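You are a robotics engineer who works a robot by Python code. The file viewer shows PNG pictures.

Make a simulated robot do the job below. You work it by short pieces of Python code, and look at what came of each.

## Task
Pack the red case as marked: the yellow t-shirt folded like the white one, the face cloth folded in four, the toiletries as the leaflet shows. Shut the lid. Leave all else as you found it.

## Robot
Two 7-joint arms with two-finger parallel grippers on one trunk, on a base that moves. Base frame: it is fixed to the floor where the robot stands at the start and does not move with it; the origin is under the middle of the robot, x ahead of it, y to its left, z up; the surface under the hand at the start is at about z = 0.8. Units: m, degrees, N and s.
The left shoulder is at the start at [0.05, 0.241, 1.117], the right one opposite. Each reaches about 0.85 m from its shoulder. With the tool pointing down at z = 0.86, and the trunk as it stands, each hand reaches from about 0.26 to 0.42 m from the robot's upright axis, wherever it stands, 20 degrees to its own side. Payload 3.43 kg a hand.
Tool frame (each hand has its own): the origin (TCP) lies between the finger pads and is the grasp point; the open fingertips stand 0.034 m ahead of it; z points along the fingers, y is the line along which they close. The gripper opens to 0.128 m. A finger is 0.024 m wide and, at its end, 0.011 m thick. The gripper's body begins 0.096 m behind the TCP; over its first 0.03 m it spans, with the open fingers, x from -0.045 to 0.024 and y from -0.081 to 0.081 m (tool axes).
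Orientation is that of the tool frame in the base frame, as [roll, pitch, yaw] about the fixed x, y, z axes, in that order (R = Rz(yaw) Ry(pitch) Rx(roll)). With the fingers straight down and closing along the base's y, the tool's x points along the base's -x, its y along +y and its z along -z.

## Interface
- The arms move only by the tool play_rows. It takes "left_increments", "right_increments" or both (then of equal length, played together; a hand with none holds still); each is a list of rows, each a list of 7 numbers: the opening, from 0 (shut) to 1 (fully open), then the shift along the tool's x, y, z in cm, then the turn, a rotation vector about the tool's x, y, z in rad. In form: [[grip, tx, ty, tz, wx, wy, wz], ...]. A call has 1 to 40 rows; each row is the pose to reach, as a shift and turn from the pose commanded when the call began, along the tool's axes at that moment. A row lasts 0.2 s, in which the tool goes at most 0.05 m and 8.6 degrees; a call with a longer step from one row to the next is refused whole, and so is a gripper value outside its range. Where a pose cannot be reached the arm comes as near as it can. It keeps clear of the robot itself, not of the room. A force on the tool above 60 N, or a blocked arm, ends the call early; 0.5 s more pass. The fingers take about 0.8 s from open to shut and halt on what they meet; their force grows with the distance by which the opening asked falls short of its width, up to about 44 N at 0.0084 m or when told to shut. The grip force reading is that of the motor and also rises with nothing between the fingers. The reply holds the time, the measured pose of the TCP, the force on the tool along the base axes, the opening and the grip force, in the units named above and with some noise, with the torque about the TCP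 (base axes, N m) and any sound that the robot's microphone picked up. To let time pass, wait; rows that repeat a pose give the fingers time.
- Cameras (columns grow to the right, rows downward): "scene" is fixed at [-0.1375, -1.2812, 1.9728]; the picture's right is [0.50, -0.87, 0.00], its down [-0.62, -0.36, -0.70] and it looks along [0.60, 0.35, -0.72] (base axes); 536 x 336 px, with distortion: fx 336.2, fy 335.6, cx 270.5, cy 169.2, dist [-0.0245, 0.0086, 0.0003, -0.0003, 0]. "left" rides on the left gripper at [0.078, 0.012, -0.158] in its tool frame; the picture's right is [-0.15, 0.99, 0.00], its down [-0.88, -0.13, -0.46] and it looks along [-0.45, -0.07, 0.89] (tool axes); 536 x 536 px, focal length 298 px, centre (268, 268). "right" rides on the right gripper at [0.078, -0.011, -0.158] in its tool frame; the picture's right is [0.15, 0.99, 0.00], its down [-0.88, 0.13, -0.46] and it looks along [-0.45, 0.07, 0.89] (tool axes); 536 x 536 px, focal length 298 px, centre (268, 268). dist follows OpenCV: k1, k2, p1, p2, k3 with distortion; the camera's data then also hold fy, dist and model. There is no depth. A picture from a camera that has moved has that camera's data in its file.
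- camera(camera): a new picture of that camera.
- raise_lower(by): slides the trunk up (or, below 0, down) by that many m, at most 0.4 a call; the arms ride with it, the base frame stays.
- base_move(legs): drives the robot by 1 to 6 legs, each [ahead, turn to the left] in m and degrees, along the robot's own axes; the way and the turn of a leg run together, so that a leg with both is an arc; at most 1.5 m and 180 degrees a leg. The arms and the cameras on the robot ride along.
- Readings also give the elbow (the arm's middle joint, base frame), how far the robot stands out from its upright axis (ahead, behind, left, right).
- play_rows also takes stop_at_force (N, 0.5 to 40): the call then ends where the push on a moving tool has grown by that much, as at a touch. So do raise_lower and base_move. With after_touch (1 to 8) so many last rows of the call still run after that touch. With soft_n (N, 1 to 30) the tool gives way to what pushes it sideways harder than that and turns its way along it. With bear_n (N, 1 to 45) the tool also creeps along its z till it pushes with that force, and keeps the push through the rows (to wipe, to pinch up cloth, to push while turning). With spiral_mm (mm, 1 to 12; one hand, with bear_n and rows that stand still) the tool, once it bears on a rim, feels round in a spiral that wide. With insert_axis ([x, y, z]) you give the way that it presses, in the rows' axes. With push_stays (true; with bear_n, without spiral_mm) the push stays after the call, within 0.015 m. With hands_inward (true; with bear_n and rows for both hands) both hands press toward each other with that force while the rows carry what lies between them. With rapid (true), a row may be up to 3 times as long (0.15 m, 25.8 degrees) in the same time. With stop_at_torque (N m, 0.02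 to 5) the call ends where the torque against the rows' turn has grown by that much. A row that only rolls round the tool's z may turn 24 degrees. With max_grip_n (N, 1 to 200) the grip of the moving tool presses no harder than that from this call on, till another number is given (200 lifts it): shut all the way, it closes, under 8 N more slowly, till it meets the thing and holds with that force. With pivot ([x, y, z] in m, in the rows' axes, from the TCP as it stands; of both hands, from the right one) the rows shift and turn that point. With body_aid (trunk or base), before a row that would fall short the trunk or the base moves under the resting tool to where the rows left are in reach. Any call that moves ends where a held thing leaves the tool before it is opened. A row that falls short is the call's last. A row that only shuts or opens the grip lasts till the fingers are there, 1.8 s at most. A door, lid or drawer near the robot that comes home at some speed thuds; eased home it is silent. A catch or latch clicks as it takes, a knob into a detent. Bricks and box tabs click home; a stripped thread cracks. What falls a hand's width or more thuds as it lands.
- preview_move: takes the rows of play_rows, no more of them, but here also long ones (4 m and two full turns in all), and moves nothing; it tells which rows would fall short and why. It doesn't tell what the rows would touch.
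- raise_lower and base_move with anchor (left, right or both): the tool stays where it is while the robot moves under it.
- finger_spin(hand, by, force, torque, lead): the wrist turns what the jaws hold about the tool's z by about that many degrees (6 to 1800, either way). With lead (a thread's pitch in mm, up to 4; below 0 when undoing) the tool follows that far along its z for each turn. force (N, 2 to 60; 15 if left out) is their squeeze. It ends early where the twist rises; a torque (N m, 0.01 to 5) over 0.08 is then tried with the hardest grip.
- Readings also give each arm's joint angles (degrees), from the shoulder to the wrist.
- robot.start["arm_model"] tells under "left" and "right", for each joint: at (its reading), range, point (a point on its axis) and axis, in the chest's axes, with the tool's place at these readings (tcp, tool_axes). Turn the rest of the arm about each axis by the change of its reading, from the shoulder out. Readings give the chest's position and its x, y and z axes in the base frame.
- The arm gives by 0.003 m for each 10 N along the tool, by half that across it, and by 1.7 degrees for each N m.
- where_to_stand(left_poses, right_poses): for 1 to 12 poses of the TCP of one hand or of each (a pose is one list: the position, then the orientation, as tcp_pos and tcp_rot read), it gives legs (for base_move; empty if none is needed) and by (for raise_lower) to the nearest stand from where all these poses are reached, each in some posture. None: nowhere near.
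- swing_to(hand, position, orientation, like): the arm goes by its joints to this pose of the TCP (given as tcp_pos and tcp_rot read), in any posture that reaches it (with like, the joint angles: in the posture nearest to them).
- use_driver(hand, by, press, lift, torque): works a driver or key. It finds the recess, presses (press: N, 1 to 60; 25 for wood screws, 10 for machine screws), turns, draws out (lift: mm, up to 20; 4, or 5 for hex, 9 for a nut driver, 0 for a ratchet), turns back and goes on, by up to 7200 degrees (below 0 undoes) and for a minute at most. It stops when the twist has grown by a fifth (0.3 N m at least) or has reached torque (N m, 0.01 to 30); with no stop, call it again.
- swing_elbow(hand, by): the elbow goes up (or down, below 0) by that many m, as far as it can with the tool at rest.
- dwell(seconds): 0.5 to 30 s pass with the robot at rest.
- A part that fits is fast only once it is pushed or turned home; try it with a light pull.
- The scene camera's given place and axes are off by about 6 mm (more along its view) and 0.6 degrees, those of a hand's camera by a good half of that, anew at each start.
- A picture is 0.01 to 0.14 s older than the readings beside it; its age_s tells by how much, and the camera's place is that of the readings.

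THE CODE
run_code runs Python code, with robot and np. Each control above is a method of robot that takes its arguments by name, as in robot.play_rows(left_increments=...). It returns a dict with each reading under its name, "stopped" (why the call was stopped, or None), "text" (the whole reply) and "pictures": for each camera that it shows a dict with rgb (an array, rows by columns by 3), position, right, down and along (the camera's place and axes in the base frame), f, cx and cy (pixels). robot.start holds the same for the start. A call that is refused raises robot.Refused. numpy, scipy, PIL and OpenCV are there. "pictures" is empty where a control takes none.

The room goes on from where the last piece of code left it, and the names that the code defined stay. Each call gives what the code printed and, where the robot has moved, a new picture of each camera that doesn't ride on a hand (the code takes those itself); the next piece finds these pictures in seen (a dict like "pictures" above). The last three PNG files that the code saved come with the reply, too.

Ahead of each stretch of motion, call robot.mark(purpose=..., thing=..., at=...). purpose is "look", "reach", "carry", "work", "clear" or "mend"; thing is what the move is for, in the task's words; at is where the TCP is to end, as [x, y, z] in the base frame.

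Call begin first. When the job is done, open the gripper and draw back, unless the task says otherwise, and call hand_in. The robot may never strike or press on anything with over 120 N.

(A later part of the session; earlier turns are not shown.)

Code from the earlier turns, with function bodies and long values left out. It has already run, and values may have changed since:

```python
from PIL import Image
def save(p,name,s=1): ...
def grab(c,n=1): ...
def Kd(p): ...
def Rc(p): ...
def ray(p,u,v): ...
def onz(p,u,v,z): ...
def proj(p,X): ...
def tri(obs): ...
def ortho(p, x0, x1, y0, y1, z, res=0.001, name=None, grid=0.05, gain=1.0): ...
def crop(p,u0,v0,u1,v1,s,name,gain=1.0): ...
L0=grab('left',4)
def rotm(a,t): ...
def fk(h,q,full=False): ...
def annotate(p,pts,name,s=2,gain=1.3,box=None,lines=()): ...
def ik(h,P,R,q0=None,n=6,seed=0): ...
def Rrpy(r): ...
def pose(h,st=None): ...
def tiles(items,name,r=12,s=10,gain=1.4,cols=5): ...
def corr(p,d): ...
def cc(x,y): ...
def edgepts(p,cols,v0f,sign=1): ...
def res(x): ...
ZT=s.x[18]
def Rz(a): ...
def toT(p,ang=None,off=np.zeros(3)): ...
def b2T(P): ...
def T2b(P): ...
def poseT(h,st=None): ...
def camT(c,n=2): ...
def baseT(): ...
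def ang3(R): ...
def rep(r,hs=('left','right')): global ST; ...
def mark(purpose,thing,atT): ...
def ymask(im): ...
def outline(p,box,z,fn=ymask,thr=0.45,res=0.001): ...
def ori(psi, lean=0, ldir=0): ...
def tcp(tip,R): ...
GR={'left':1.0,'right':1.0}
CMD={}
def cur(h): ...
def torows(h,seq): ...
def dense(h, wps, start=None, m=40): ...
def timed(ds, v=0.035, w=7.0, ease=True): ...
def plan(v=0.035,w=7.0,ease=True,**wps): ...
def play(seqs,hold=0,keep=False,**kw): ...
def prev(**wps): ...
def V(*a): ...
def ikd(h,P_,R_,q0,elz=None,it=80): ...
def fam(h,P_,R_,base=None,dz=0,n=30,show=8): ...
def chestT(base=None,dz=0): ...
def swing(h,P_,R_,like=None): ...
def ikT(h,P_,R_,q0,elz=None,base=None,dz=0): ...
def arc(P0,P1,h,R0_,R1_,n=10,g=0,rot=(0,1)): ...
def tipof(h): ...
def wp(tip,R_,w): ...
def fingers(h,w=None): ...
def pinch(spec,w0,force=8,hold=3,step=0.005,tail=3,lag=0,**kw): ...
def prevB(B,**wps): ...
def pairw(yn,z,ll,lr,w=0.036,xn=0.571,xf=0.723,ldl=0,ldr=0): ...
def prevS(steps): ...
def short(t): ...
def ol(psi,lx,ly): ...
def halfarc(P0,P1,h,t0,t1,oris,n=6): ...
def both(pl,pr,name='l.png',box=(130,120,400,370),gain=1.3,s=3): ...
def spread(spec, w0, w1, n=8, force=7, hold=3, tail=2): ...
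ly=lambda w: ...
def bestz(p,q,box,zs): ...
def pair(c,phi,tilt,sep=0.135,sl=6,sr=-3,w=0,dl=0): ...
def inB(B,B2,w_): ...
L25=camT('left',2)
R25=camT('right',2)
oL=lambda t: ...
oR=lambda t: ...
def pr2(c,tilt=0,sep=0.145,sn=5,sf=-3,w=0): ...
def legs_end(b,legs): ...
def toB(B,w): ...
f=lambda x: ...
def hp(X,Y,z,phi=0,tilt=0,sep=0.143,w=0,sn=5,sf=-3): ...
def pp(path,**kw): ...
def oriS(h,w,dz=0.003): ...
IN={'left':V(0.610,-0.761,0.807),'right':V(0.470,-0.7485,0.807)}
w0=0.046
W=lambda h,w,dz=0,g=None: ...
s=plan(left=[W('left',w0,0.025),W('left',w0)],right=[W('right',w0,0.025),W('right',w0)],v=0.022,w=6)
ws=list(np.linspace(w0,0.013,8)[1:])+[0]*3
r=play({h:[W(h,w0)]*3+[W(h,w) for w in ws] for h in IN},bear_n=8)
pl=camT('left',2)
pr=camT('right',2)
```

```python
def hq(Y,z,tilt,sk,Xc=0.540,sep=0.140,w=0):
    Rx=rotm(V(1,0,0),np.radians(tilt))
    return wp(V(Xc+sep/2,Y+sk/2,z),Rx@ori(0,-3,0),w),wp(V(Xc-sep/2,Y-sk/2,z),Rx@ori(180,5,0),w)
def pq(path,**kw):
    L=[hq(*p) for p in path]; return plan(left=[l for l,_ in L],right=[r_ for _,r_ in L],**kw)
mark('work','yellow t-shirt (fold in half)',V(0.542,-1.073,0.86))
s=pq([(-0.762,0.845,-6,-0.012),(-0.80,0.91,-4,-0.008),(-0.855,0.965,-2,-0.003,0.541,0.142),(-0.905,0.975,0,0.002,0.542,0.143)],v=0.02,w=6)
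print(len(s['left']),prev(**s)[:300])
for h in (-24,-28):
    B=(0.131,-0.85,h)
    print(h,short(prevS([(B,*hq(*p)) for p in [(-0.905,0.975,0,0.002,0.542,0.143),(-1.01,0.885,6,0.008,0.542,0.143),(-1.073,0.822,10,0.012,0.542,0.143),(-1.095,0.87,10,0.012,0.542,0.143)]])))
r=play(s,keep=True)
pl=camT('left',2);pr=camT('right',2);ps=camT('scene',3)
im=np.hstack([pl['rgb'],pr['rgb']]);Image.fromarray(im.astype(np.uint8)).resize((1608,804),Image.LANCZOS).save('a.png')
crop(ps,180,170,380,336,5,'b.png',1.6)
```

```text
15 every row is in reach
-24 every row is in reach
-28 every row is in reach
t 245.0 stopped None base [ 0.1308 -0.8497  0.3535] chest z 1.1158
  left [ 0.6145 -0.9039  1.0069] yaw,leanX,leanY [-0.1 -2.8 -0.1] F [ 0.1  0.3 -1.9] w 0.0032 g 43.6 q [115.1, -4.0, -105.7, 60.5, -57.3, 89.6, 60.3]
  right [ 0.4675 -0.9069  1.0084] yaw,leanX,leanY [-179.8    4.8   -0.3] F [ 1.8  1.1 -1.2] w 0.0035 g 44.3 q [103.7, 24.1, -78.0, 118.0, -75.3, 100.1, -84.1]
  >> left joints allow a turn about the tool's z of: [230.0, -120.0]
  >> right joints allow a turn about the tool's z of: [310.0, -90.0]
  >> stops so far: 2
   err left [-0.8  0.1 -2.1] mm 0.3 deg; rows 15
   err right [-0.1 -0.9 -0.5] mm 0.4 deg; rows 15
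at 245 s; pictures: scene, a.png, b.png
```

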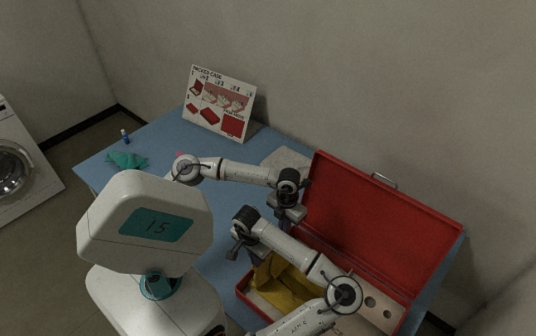

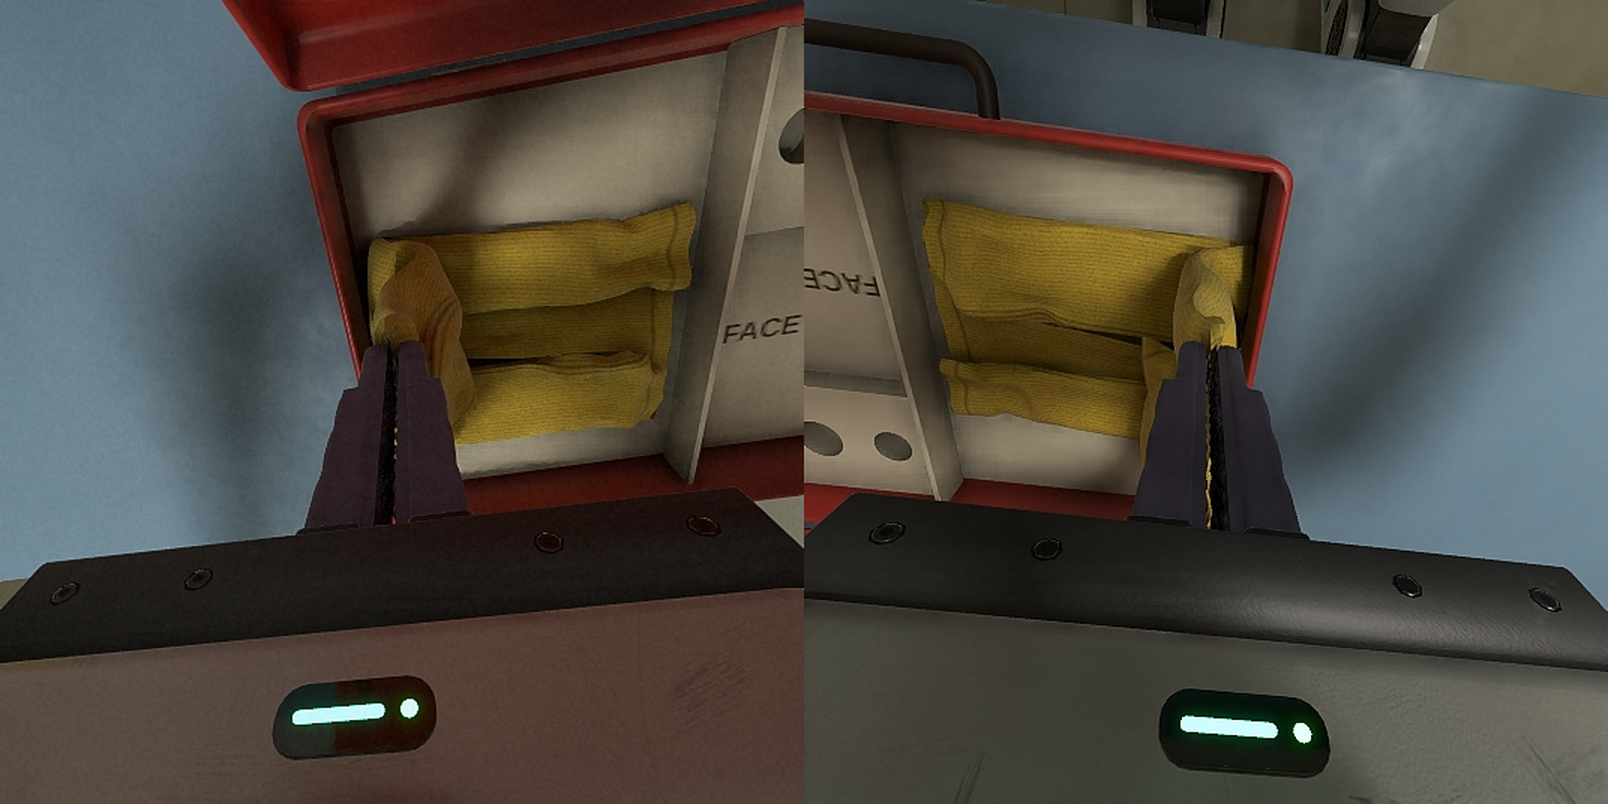

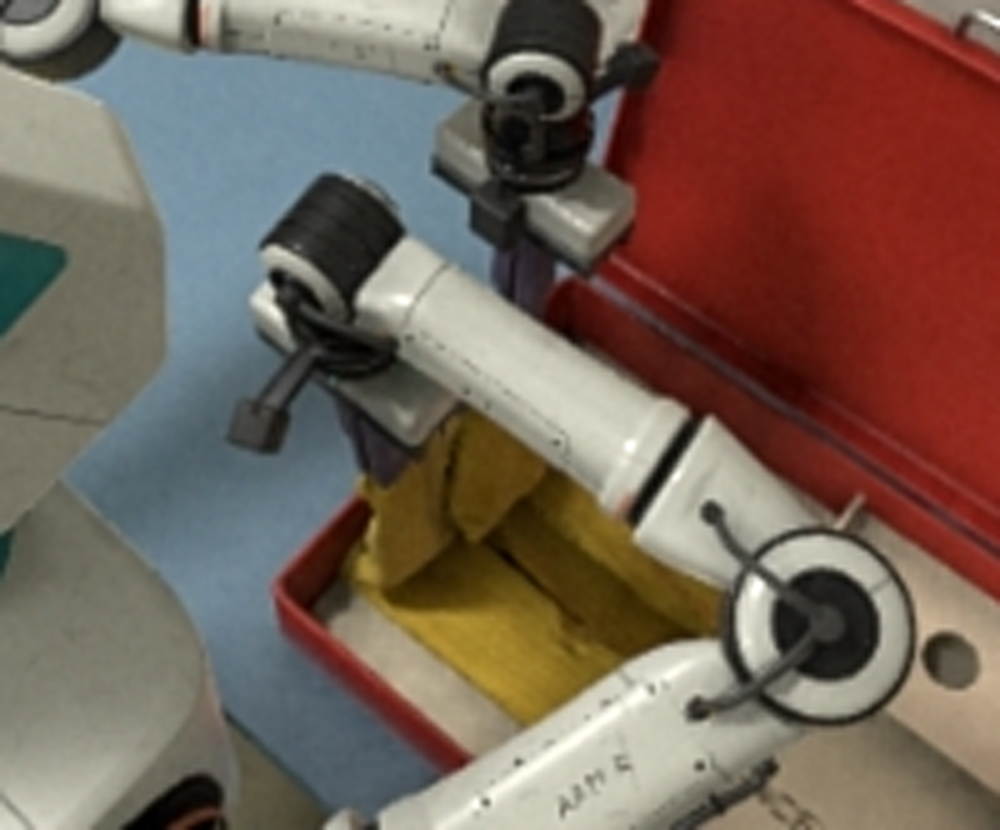

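```python
r=robot.base_move(legs=[[0,-25]],anchor='both');CMD.clear();rep(r,['left','right'])
s=pq([(-0.96,0.935,3,0.005,0.542,0.143),(-1.015,0.885,6,0.008,0.542,0.143),(-1.065,0.842,9,0.012,0.542,0.143)],v=0.018,w=6)
print(len(s['left']),prev(**s)[:300])
r=play(s,keep=True)
pl=camT('left',2);pr=camT('right',2);ps=camT('scene',3)
ortho(pl,0.40,0.72,-1.16,-0.84,0.815,0.0004,'a.png',gain=1.2);ortho(pr,0.40,0.72,-1.16,-0.84,0.815,0.0004,'b.png',gain=1.2)
crop(ps,180,170,380,336,5,'c.png',1.6)
```

```text
t 249.7 stopped None base [  0.133   -0.8554 -25.3465] chest z 1.1163
  left [ 0.6143 -0.906   1.007 ] yaw,leanX,leanY [-0.3 -2.7  0.1] F [ 0.  -2.8  0.7] w 0.0032 g 43.3 q [125.0, 32.1, -115.3, 93.9, -58.5, 84.5, 78.1]
  right [ 0.4678 -0.9081  1.0084] yaw,leanX,leanY [ 1.798e+02  4.900e+00 -1.000e-01] F [-0.1 -1.  -0.7] w 0.0035 g 44.3 q [103.4, -2.1, -78.5, 97.0, -80.0, 97.9, -104.1]
  >> stops so far: 2
14 every row is in reach
t 253.1 stopped None base [  0.133   -0.8554 -25.3465] chest z 1.1163
  left [ 0.615  -1.0643  0.8759] yaw,leanX,leanY [ 0.4 -3.   8.9] F [-0.8  0.9 -0.2] w 0.0032 g 43.7 q [102.3, -4.6, -118.0, 52.1, -61.2, 85.3, 75.3]
  right [ 0.4679 -1.0764  0.8756] yaw,leanX,leanY [179.3   4.9   8.9] F [ 1.1 -0.6  1.4] w 0.0038 g 44.2 q [84.3, 32.9, -85.2, 112.2, -92.4, 83.3, -125.9]
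  >> left joints allow a turn about the tool's z of: [250.0, -100.0]
  >> right joints allow a turn about the tool's z of: [300.0, -40.0]
  >> stops so far: 2
   err left [-0.3  0.   0.4] mm 0.2 deg; rows 14
   err right [ 0.4 -0.1  0.1] mm 0.1 deg; rows 14
at 253 s; pictures: scene, a.png, b.png, c.png
```

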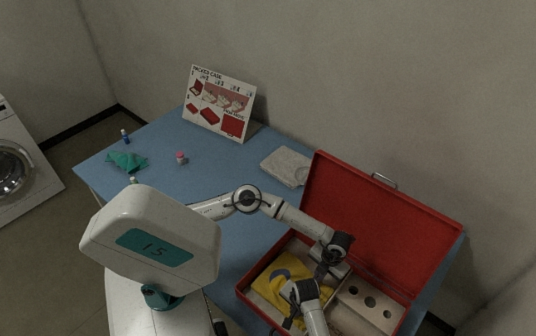

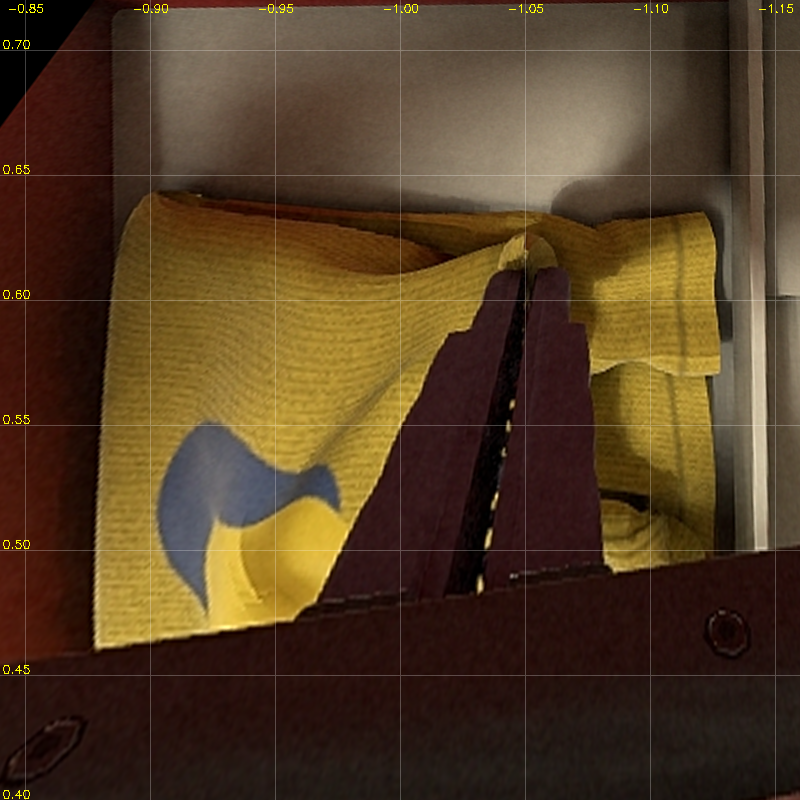

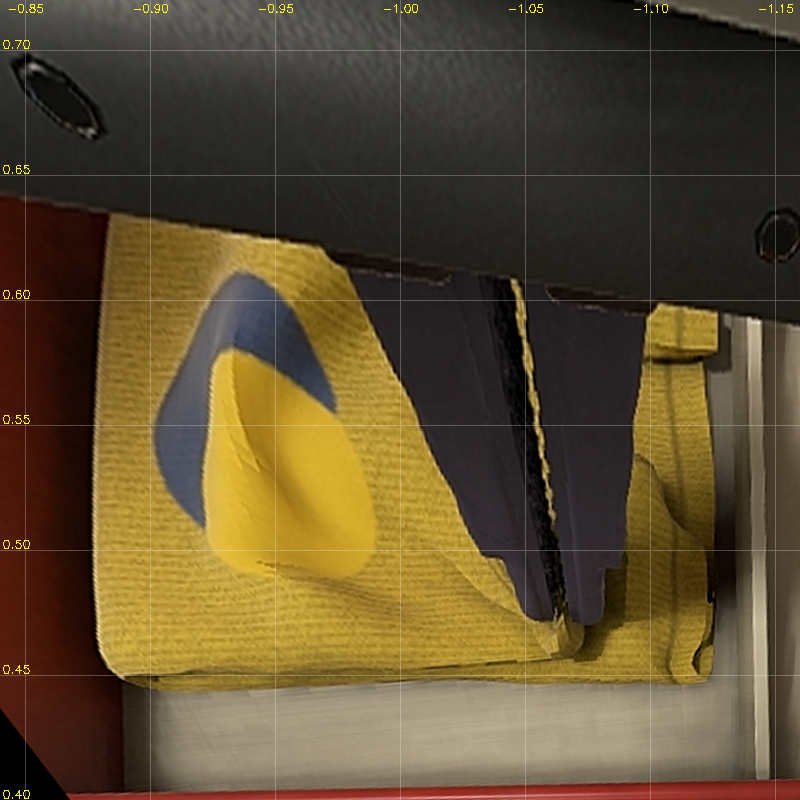

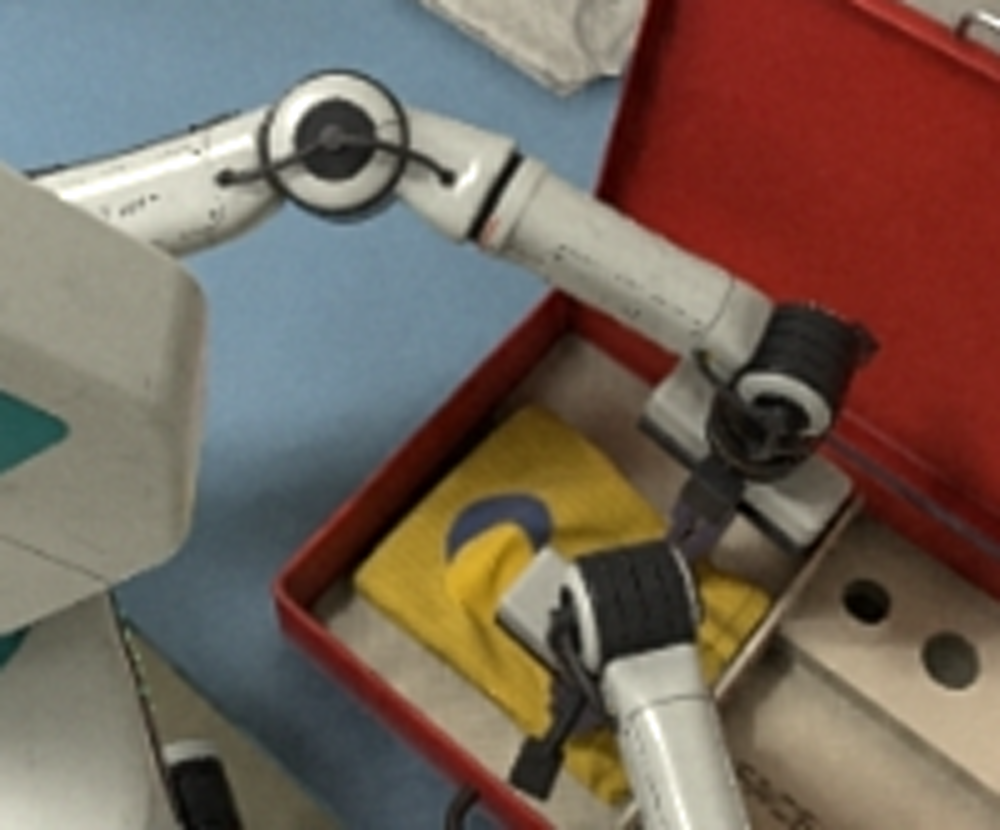

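```python
s=pq([(-1.090,0.832,10,0.012,0.543,0.144),(-1.097,0.824,10,0.012,0.543,0.144)],v=0.012,w=6)
print(len(s['left']),prev(**s)[:300])
r=play(s,keep=True)
pl=camT('left',2);pr=camT('right',2);ps=camT('scene',3)
ortho(pl,0.40,0.72,-1.16,-0.84,0.815,0.0004,'a.png',gain=1.2);ortho(pr,0.40,0.72,-1.16,-0.84,0.815,0.0004,'b.png',gain=1.2)
crop(ps,230,220,350,336,7,'c.png',1.6)
```

```text
5 every row is in reach
t 255.3 stopped None base [  0.133   -0.8554 -25.3465] chest z 1.1163
  left [ 0.6163 -1.097   0.8579] yaw,leanX,leanY [ 0.5 -2.9  9.9] F [-1.1 -1.5  0.2] w 0.0032 g 44.3 q [96.0, -14.9, -118.8, 33.1, -61.8, 89.3, 69.2]
  right [ 0.4683 -1.1086  0.8579] yaw,leanX,leanY [179.2   4.8  10. ] F [-0.8  0.4  0.4] w 0.0038 g 44.3 q [81.9, 37.9, -85.5, 110.8, -92.9, 81.2, -132.4]
  >> left joints allow a turn about the tool's z of: [240.0, -100.0]
  >> right joints allow a turn about the tool's z of: [300.0, -40.0]
  >> stops so far: 2
   err left [-0.5 -0.1  0.5] mm 0.1 deg; rows 5
   err right [0.2 0.2 0.5] mm 0.2 deg; rows 5
at 255 s; pictures: scene, a.png, b.png, c.png
```

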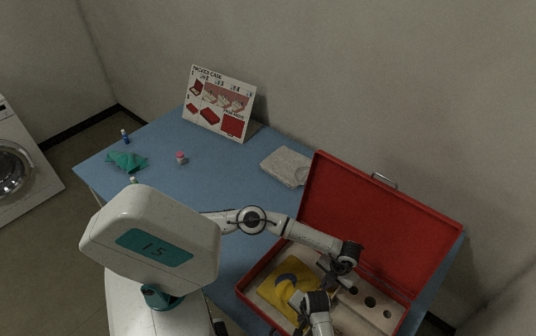

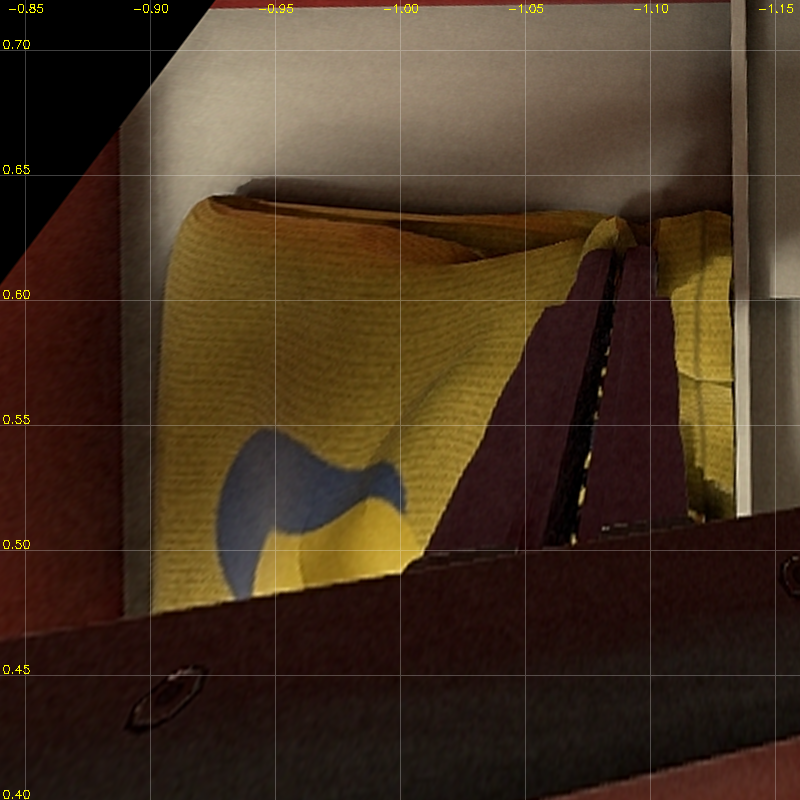

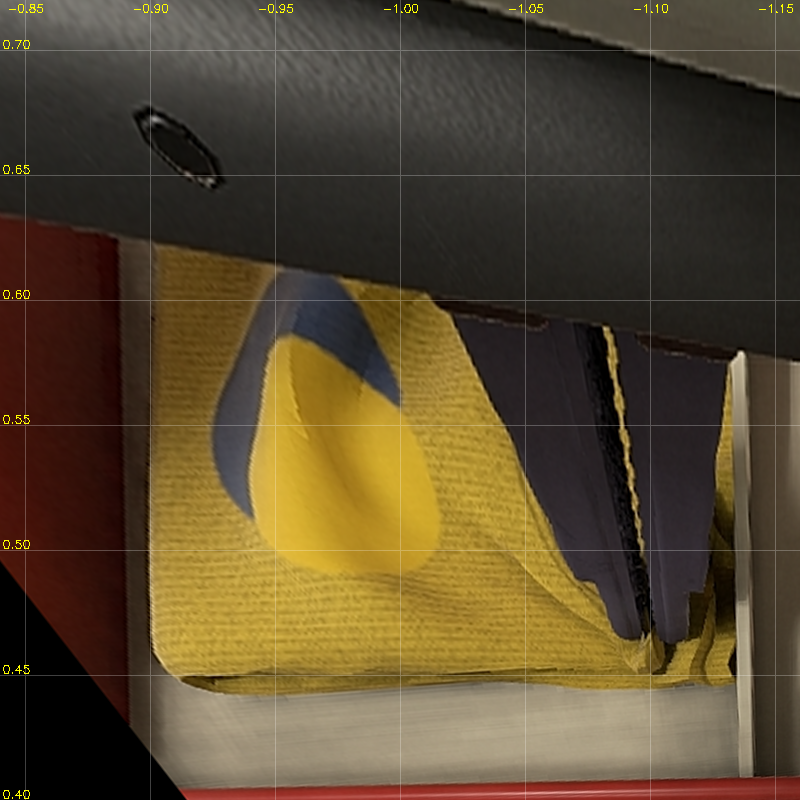

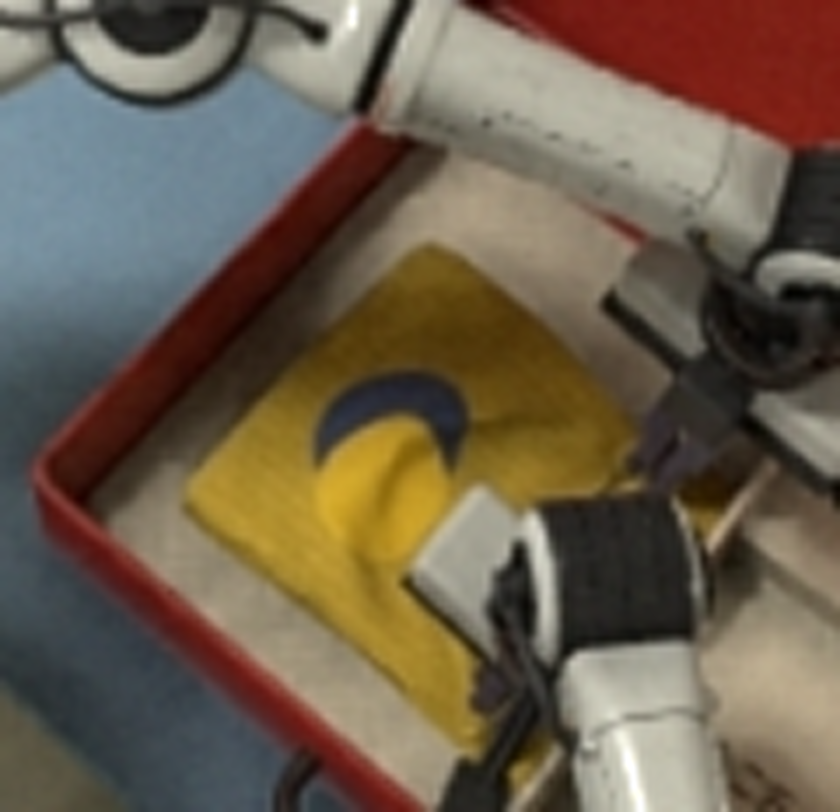

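```python
mark('clear','yellow t-shirt',V(0.543,-1.03,0.96))
s0=[hq(-1.097+w/2-0.002,0.822,10,0.012,0.543,0.144,w) for w in (0.012,0.018,0.018,0.018)]
CM=dict(CMD)
for h,x in zip(('left','right'),s0[-1]): CMD[h]=(x[0],x[1]);GR[h]=x[2]
s1=pq([(-1.094,0.865,8,0.012,0.543,0.144,0.018),(-1.075,0.90,4,0.006,0.543,0.144,0.018),(-1.02,0.925,0,0,0.543,0.146,0.018)],v=0.025,w=6)
CMD.update(CM)
s={'left':[x[0] for x in s0]+s1['left'],'right':[x[1] for x in s0]+s1['right']}
print(len(s['left']),prev(**s)[:300])
r=play(s,keep=True)
pl=camT('left',3);pr=camT('right',3);ps=camT('scene',3)
ortho(pl,0.40,0.72,-1.16,-0.84,0.815,0.0004,'a.png',gain=1.2);ortho(pr,0.40,0.72,-1.16,-0.84,0.815,0.0004,'b.png',gain=1.2)
crop(ps,230,220,350,336,7,'c.png',1.6)
```

```text
12 every row is in reach
t 258.4 stopped None base [  0.133   -0.8554 -25.3465] chest z 1.1162
  left [ 0.6175 -1.0205  0.9588] yaw,leanX,leanY [-0.1 -3.   0. ] F [ 0.1 -0.6 -1.8] w 0.0182 g 0.1 q [114.3, 12.3, -114.0, 73.7, -58.7, 81.0, 78.5]
  right [ 0.4669 -1.0199  0.959 ] yaw,leanX,leanY [1.8e+02 5.1e+00 1.0e-01] F [-0.6 -3.  -2.8] w 0.0178 g 0.1 q [97.0, 17.9, -82.6, 109.3, -85.2, 94.7, -113.2]
  >> left joints allow a turn about the tool's z of: [250.0, -110.0]
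  >> right joints allow a turn about the tool's z of: [340.0, -50.0]
  >> stops so far: 2
   err left [-0.3 -0.5 -0.2] mm 0.1 deg; rows 12
   err right [-0.2  0.1  0.1] mm 0.1 deg; rows 12
at 258 s; pictures: scene, a.png, b.png, c.png
```

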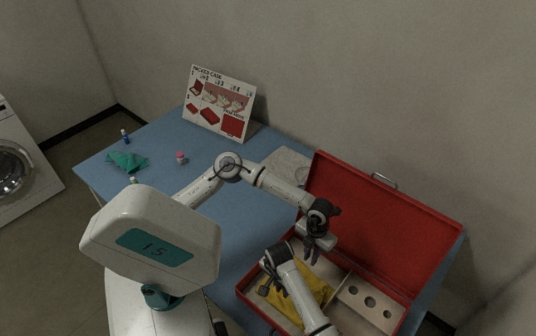

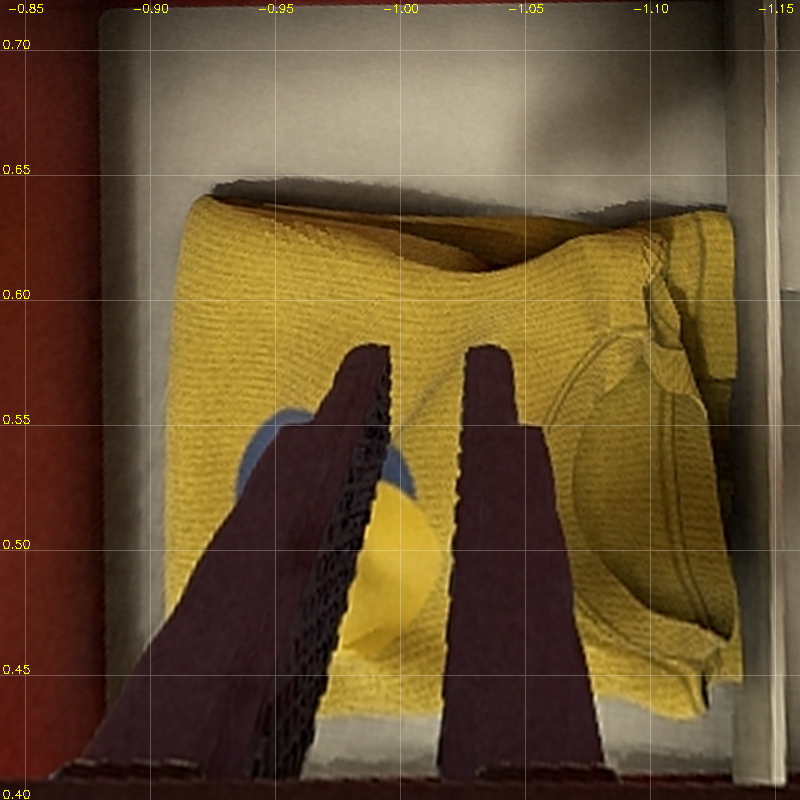

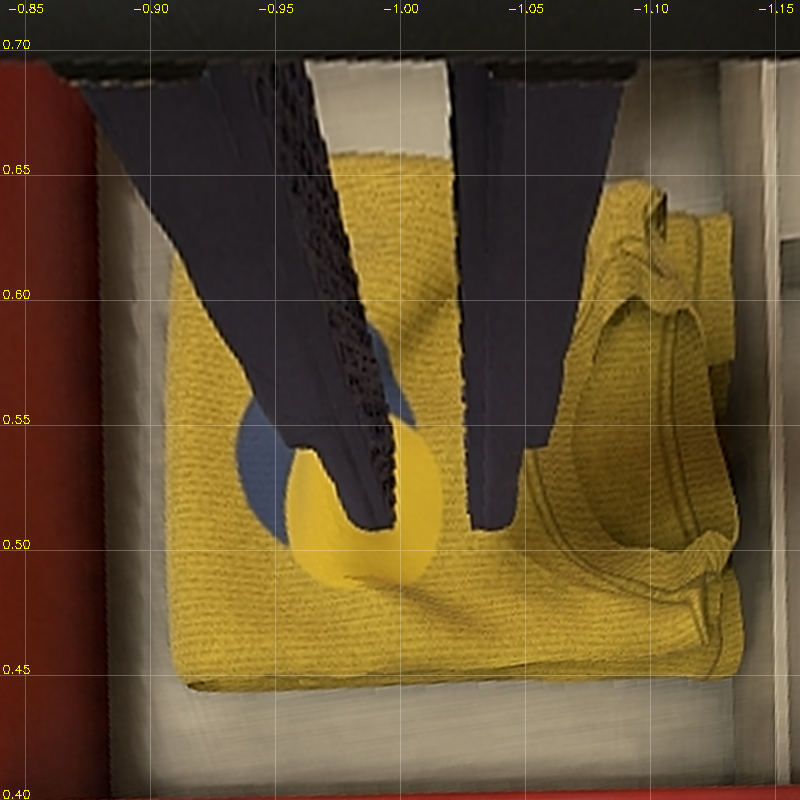

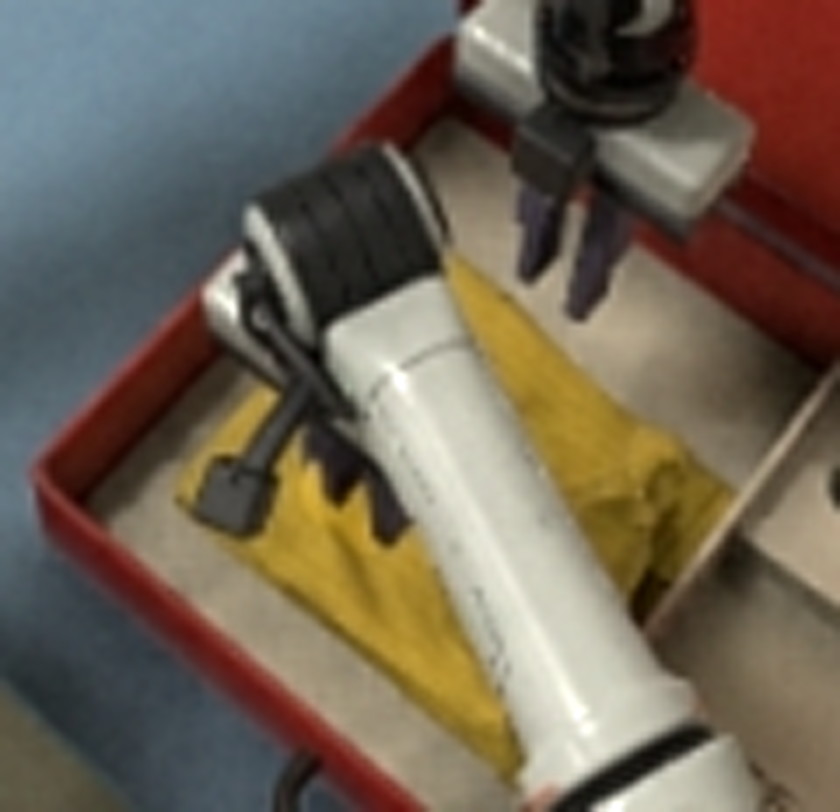

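```python
def pat(z,w=0.10): return wp(V(0.583,-1.020,z),ori(0,-8,0),w),wp(V(0.505,-1.020,z),ori(180,19,0),w)
mark('work','yellow t-shirt (pat flat)',V(0.545,-1.02,0.85))
L=[pat(0.87),pat(0.823)]
s=plan(left=[x[0] for x in L],right=[x[1] for x in L],v=0.025,w=6)
print(len(s['left']),prev(**s)[:300])
```

```text
7 every row is in reach
at 258 s; pictures: scene
```

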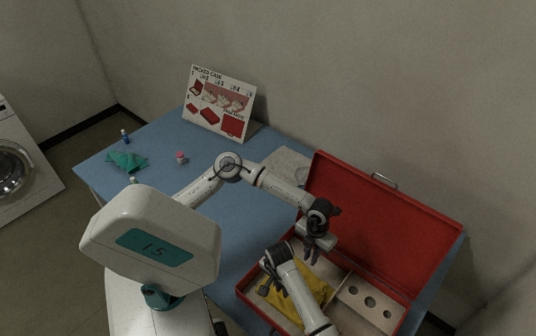

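```python
r=play(s,keep=True)
x=pat(0.823)
r=play({'left':[x[0]]*4,'right':[x[1]]*4},bear_n=5)
print(tipof('left'),tipof('right'))
CMD.clear()
mark('clear','yellow t-shirt',V(0.545,-0.98,0.98))
L=[pat(0.87),(wp(V(0.61,-0.955,0.95),ori(0,-3,0),0.06),wp(V(0.45,-1.02,0.95),ori(180,5,0),0.06))]
s=plan(left=[x[0] for x in L],right=[x[1] for x in L],v=0.035,w=6)
r=play(s,keep=True)
pl=camT('left',3);pr=camT('right',3);ps=camT('scene',3)
ortho(pl,0.40,0.72,-1.16,-0.84,0.815,0.0004,'a.png',gain=1.2);ortho(pr,0.40,0.72,-1.16,-0.84,0.815,0.0004,'b.png',gain=1.2)
crop(ps,230,220,350,336,7,'c.png',1.6)
print(pl['position'],pr['position'])
```

```text
t 260.2 stopped None base [  0.133   -0.8554 -25.3465] chest z 1.1163
  left [ 0.5876 -1.0202  0.8569] yaw,leanX,leanY [-0.1 -8.1  0. ] F [1.2 0.  1.3] w 0.1004 g 0.0 q [104.3, 12.2, -116.9, 77.5, -61.7, 71.8, 81.0]
  right [ 0.4943 -1.0198  0.8553] yaw,leanX,leanY [1.798e+02 1.910e+01 1.000e-01] F [-1.7 -0.9  1.6] w 0.1001 g 0.2 q [87.0, 20.5, -94.5, 117.3, -113.4, 80.6, -105.9]
  >> left joints allow a turn about the tool's z of: [250.0, -110.0]
  >> right joints allow a turn about the tool's z of: [300.0, -70.0]
  >> stops so far: 2
   err left [-0.1 -0.2  0.2] mm 0.2 deg; rows 7
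   err right [0.4 0.2 0.2] mm 0.3 deg; rows 7
t 261.5 stopped None base [  0.133   -0.8554 -25.3465] chest z 1.1163
  left [ 0.5875 -1.0199  0.8537] yaw,leanX,leanY [-0. -8.  0.] F [ 1.8 -0.4  2.4] w 0.1004 g 0.3 q [104.0, 12.2, -117.1, 77.6, -61.9, 71.4, 81.1]
  right [ 0.4946 -1.0204  0.853 ] yaw,leanX,leanY [179.9  19.    0.2] F [-1.7 -1.3  2.3] w 0.1001 g 0.0 q [86.7, 20.6, -94.7, 117.1, -113.6, 80.4, -106.0]
  >> left joints allow a turn about the tool's z of: [250.0, -110.0]
  >> right joints allow a turn about the tool's z of: [300.0, -70.0]
  >> stops so far: 2
   err left [-0.3  0.1 -3. ] mm 0.0 deg; rows 4
   err right [ 0.7 -0.4 -2.1] mm 0.2 deg; rows 4
[ 0.58273169 -1.01993418  0.82003089] [ 0.50567453 -1.02030325  0.82085256]
t 263.4 stopped None base [  0.133   -0.8554 -25.3465] chest z 1.1162
  left [ 0.612  -0.9552  0.9839] yaw,leanX,leanY [-0.  -3.1  0. ] F [-0.8 -1.7 -2.2] w 0.0602 g 0.0 q [119.2, 24.4, -113.0, 87.4, -59.9, 82.8, 80.4]
  right [ 0.4469 -1.0194  0.9835] yaw,leanX,leanY [-179.8    5.1   -0.4] F [-1.  -2.9 -0.5] w 0.0602 g 0.1 q [99.5, 18.7, -79.9, 112.3, -81.5, 97.2, -110.6]
  >> left joints allow a turn about the tool's z of: [260.0, -110.0]
  >> right joints allow a turn about the tool's z of: [340.0, -60.0]
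  >> stops so far: 2
   err left [ 0.2 -0.2 -0.1] mm 0.1 deg; rows 7
   err right [-0.1  0.6 -0.4] mm 0.4 deg; rows 7
[ 0.69719852 -0.96810843  1.13661018] [ 0.35616127 -1.03040846  1.13063674]
at 263 s; pictures: scene, a.png, b.png, c.png
```

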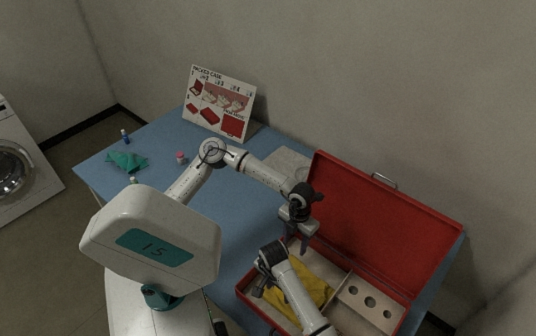

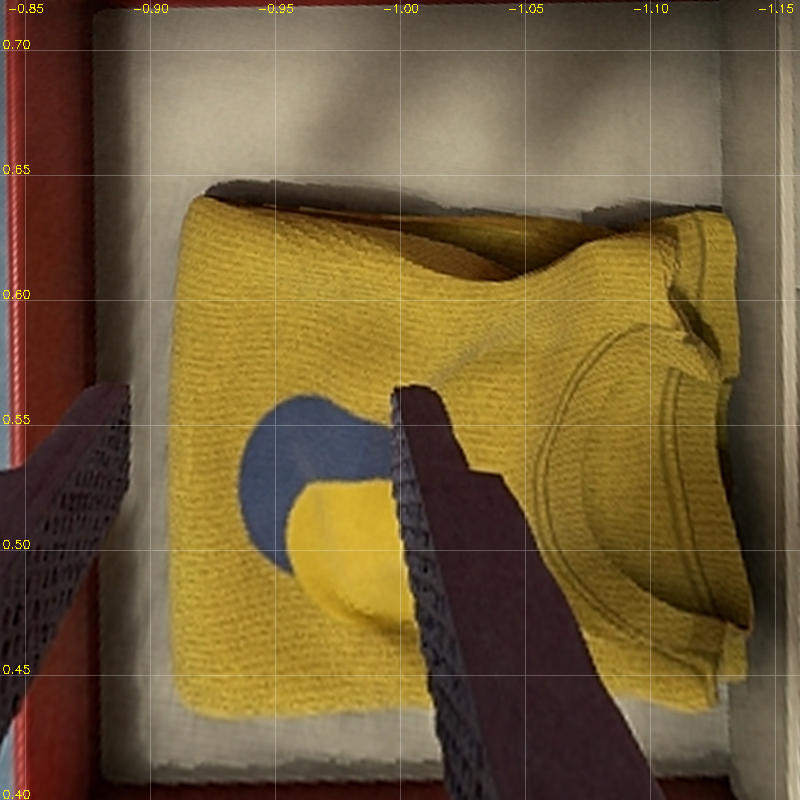

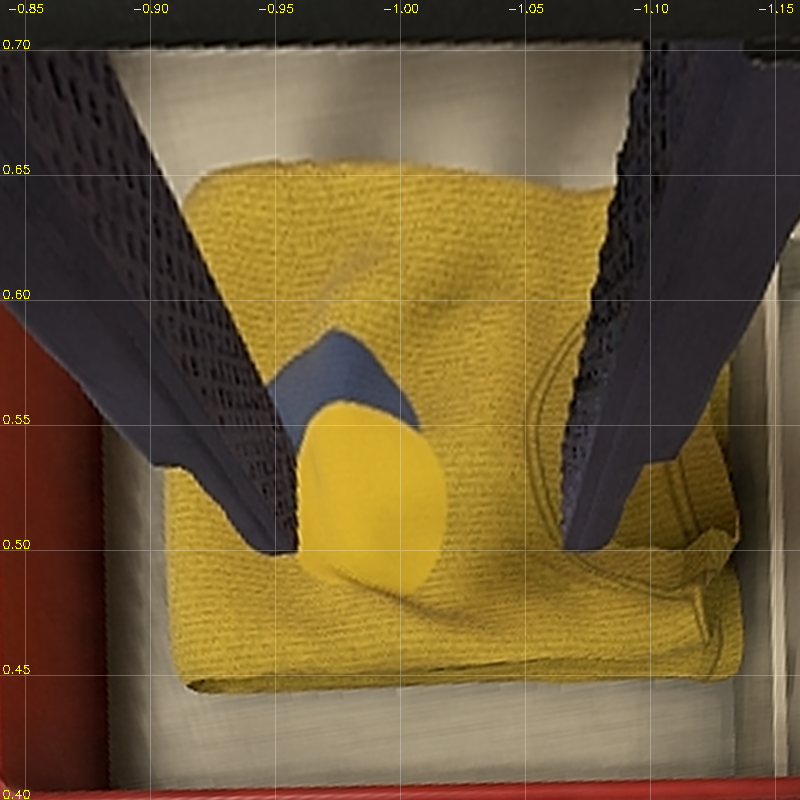

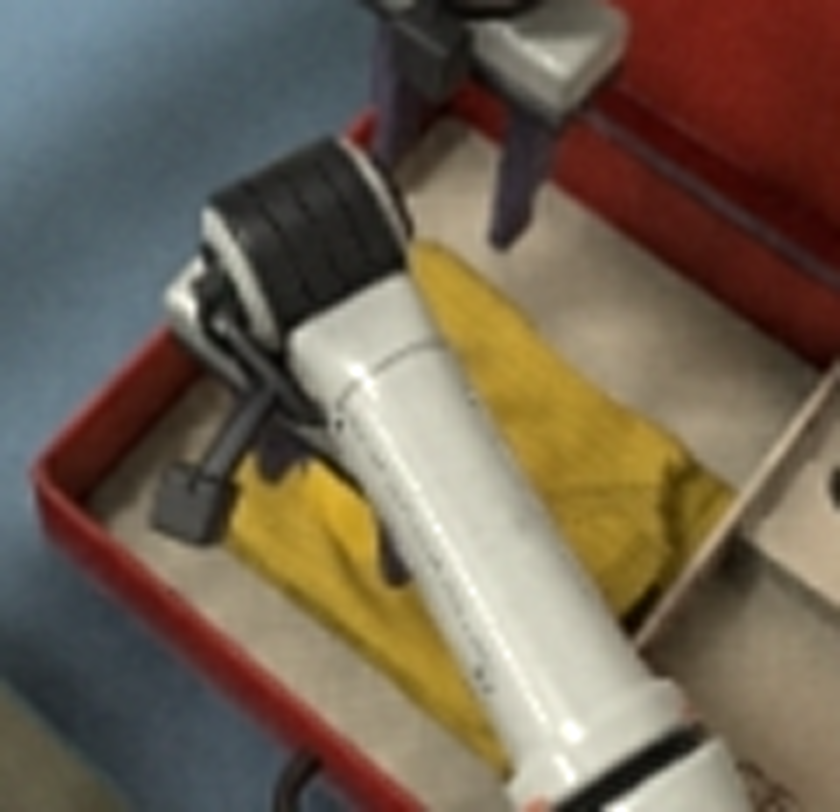

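```python
ps=camT('scene',8)
crop(ps,95,120,195,190,12,'a.png',1.7)
ortho(ps,0.33,0.80,-0.30,0.22,ZT+0.01,0.0006,'b.png',gain=1.7)
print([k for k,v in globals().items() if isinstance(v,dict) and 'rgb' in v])
for k,v in list(globals().items()):
    if isinstance(v,dict) and 'rgb' in v:
        uv=proj(v,np.array([[0.54,0.0,0.81]]))[0]; print(k,np.round(v['position'],2),np.round(uv))
```

```text
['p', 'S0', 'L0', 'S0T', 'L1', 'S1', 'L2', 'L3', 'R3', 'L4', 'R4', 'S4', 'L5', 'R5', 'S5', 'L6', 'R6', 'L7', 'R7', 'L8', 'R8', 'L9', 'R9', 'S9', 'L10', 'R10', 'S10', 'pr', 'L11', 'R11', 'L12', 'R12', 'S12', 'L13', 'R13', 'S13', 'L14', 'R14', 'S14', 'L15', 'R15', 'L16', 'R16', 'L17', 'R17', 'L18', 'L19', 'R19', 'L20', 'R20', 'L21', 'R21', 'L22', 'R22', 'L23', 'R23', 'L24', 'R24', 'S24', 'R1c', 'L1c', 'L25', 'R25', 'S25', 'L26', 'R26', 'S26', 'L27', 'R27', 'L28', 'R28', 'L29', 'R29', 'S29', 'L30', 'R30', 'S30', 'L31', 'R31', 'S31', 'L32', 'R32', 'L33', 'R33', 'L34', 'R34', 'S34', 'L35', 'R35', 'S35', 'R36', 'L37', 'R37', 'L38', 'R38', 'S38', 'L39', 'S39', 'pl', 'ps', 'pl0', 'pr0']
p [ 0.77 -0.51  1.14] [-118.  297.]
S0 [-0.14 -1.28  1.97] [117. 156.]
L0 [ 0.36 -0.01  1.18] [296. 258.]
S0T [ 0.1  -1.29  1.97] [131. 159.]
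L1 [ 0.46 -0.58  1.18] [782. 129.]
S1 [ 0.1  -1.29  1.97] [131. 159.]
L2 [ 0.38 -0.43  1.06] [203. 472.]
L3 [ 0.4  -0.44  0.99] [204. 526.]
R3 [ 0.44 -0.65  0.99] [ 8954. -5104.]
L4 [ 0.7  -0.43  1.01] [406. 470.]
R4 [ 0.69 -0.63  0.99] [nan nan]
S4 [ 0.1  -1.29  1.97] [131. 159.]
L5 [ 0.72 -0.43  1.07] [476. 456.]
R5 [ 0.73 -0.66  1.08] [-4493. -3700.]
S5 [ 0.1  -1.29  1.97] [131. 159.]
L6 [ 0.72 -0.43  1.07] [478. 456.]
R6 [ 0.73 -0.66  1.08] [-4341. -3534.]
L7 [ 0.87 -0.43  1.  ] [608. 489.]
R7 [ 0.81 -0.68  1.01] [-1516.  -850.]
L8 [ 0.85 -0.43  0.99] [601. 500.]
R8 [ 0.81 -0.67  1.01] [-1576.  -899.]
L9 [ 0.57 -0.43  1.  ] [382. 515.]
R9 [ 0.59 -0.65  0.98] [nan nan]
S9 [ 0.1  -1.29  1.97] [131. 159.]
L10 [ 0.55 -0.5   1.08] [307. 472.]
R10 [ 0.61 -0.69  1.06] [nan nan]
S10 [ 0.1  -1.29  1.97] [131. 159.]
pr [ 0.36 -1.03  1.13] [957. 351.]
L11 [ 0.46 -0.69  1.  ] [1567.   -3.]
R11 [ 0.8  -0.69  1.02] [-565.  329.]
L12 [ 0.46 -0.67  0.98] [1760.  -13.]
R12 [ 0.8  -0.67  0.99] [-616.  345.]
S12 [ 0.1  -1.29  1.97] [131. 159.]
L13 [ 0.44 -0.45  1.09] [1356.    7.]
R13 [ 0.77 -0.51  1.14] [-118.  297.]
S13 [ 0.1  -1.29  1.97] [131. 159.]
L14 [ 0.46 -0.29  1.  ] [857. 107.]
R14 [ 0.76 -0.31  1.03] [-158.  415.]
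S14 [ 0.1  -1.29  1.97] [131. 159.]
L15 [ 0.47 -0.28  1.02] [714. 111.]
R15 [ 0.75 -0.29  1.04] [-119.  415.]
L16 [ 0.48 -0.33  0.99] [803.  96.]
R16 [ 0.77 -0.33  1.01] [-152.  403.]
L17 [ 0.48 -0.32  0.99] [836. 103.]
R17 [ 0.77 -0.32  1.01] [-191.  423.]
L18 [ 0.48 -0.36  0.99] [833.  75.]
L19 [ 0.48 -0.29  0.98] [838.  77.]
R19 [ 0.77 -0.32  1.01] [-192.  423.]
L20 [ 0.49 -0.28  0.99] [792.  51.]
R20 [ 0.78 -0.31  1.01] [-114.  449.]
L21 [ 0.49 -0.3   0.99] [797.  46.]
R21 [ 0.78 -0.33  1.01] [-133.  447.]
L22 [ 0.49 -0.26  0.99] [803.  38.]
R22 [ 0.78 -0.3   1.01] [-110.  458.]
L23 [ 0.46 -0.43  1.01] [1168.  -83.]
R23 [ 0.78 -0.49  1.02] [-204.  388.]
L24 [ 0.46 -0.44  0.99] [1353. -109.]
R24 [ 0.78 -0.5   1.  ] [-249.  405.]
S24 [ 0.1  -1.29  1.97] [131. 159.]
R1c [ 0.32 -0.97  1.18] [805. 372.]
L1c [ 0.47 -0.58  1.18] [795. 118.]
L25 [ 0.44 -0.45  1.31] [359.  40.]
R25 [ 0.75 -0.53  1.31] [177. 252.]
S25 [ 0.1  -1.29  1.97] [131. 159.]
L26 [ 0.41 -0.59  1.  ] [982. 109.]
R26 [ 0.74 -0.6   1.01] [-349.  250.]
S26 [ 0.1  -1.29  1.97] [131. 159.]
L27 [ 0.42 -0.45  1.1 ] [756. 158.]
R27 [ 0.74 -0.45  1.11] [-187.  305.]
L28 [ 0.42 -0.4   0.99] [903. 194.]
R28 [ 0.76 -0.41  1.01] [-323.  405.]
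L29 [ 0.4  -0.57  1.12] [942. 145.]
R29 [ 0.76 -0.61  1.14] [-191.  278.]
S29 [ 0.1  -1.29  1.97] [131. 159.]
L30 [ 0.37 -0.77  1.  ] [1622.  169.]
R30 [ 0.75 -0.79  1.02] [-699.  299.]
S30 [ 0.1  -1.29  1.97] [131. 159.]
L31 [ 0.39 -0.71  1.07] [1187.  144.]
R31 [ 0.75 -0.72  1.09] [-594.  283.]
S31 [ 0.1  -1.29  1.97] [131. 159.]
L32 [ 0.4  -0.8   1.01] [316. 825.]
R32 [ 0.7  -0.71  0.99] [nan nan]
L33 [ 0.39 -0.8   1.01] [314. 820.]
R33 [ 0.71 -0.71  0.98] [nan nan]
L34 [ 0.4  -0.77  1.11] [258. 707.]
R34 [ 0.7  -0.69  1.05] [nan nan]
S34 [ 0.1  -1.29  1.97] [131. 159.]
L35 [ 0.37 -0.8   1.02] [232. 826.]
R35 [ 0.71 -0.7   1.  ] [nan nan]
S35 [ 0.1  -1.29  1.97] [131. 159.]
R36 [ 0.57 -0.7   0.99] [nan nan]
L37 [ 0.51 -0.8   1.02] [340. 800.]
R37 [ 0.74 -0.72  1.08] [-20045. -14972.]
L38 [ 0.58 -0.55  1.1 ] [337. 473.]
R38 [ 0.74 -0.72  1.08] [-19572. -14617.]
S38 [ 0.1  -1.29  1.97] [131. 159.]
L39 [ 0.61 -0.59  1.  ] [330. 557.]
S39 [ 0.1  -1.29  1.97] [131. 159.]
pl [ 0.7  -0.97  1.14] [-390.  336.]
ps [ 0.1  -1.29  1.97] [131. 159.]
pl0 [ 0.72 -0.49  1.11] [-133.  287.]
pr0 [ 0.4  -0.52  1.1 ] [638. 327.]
at 263 s; pictures: a.png, b.png
```

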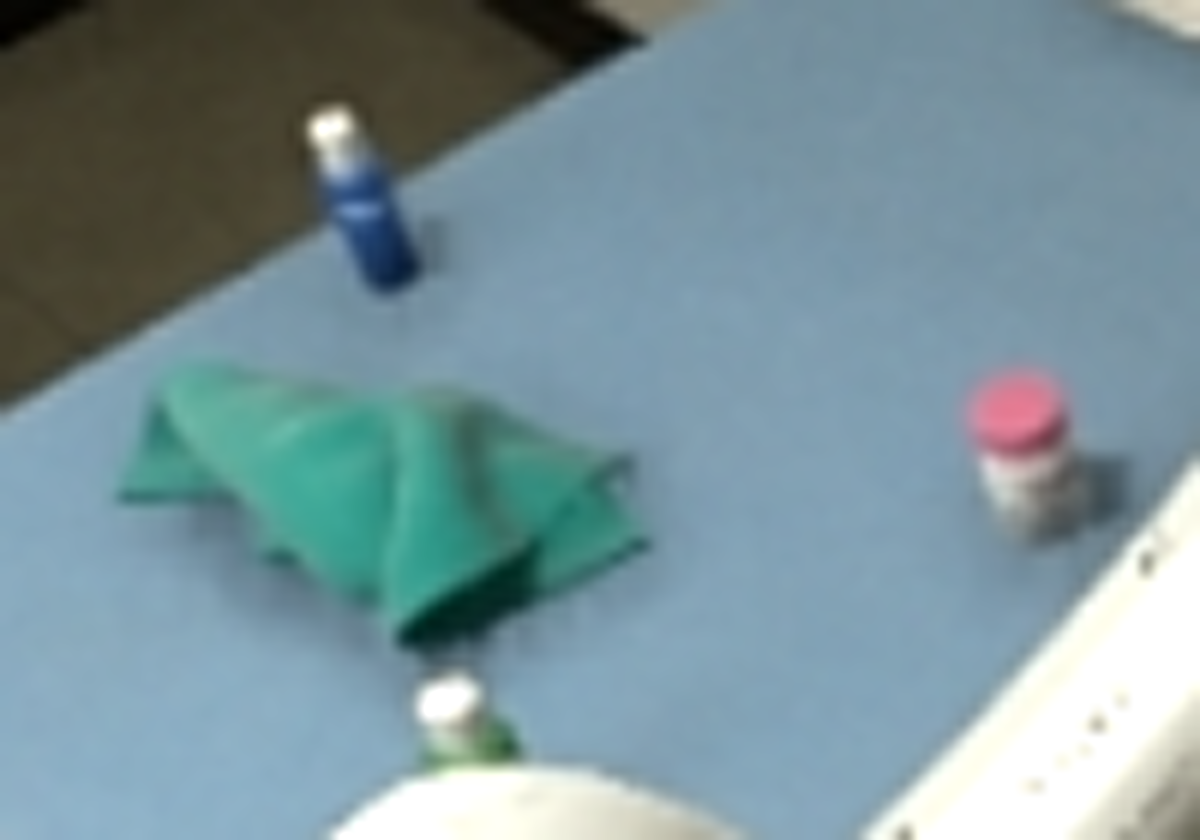

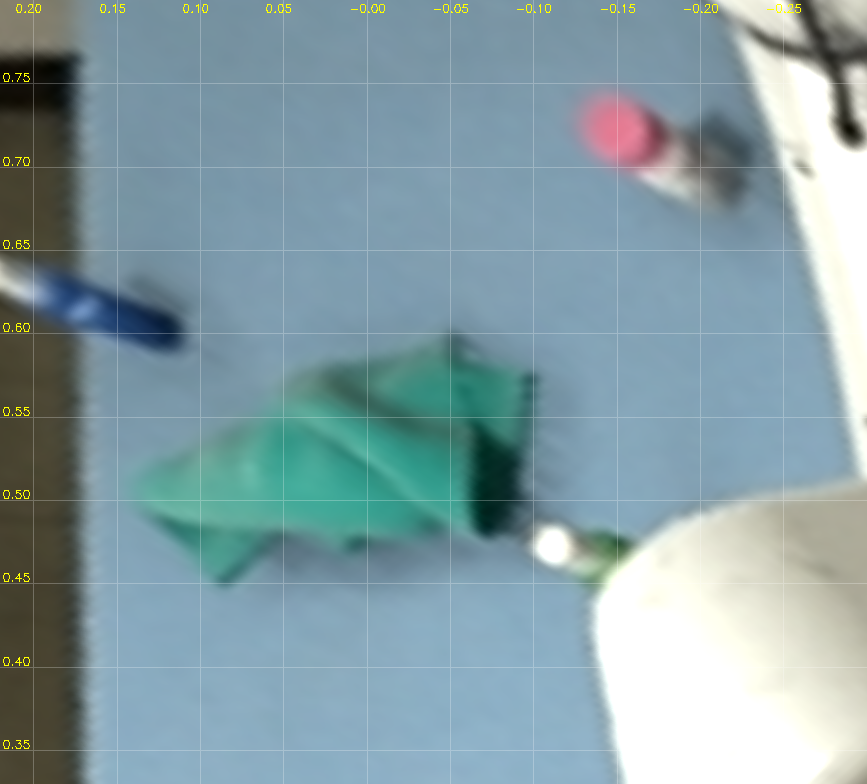

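```python
crop(L0,210,180,390,330,7,'a.png',1.3)
uv=proj(L25,np.array([[0.54,0.0,0.81]]))[0]
save(L25,'b.png',2)
uv=proj(R25,np.array([[0.54,0.0,0.81]]))[0]
save(R25,'c.png',2)
```

```text
at 263 s; pictures: a.png, b.png, c.png
```

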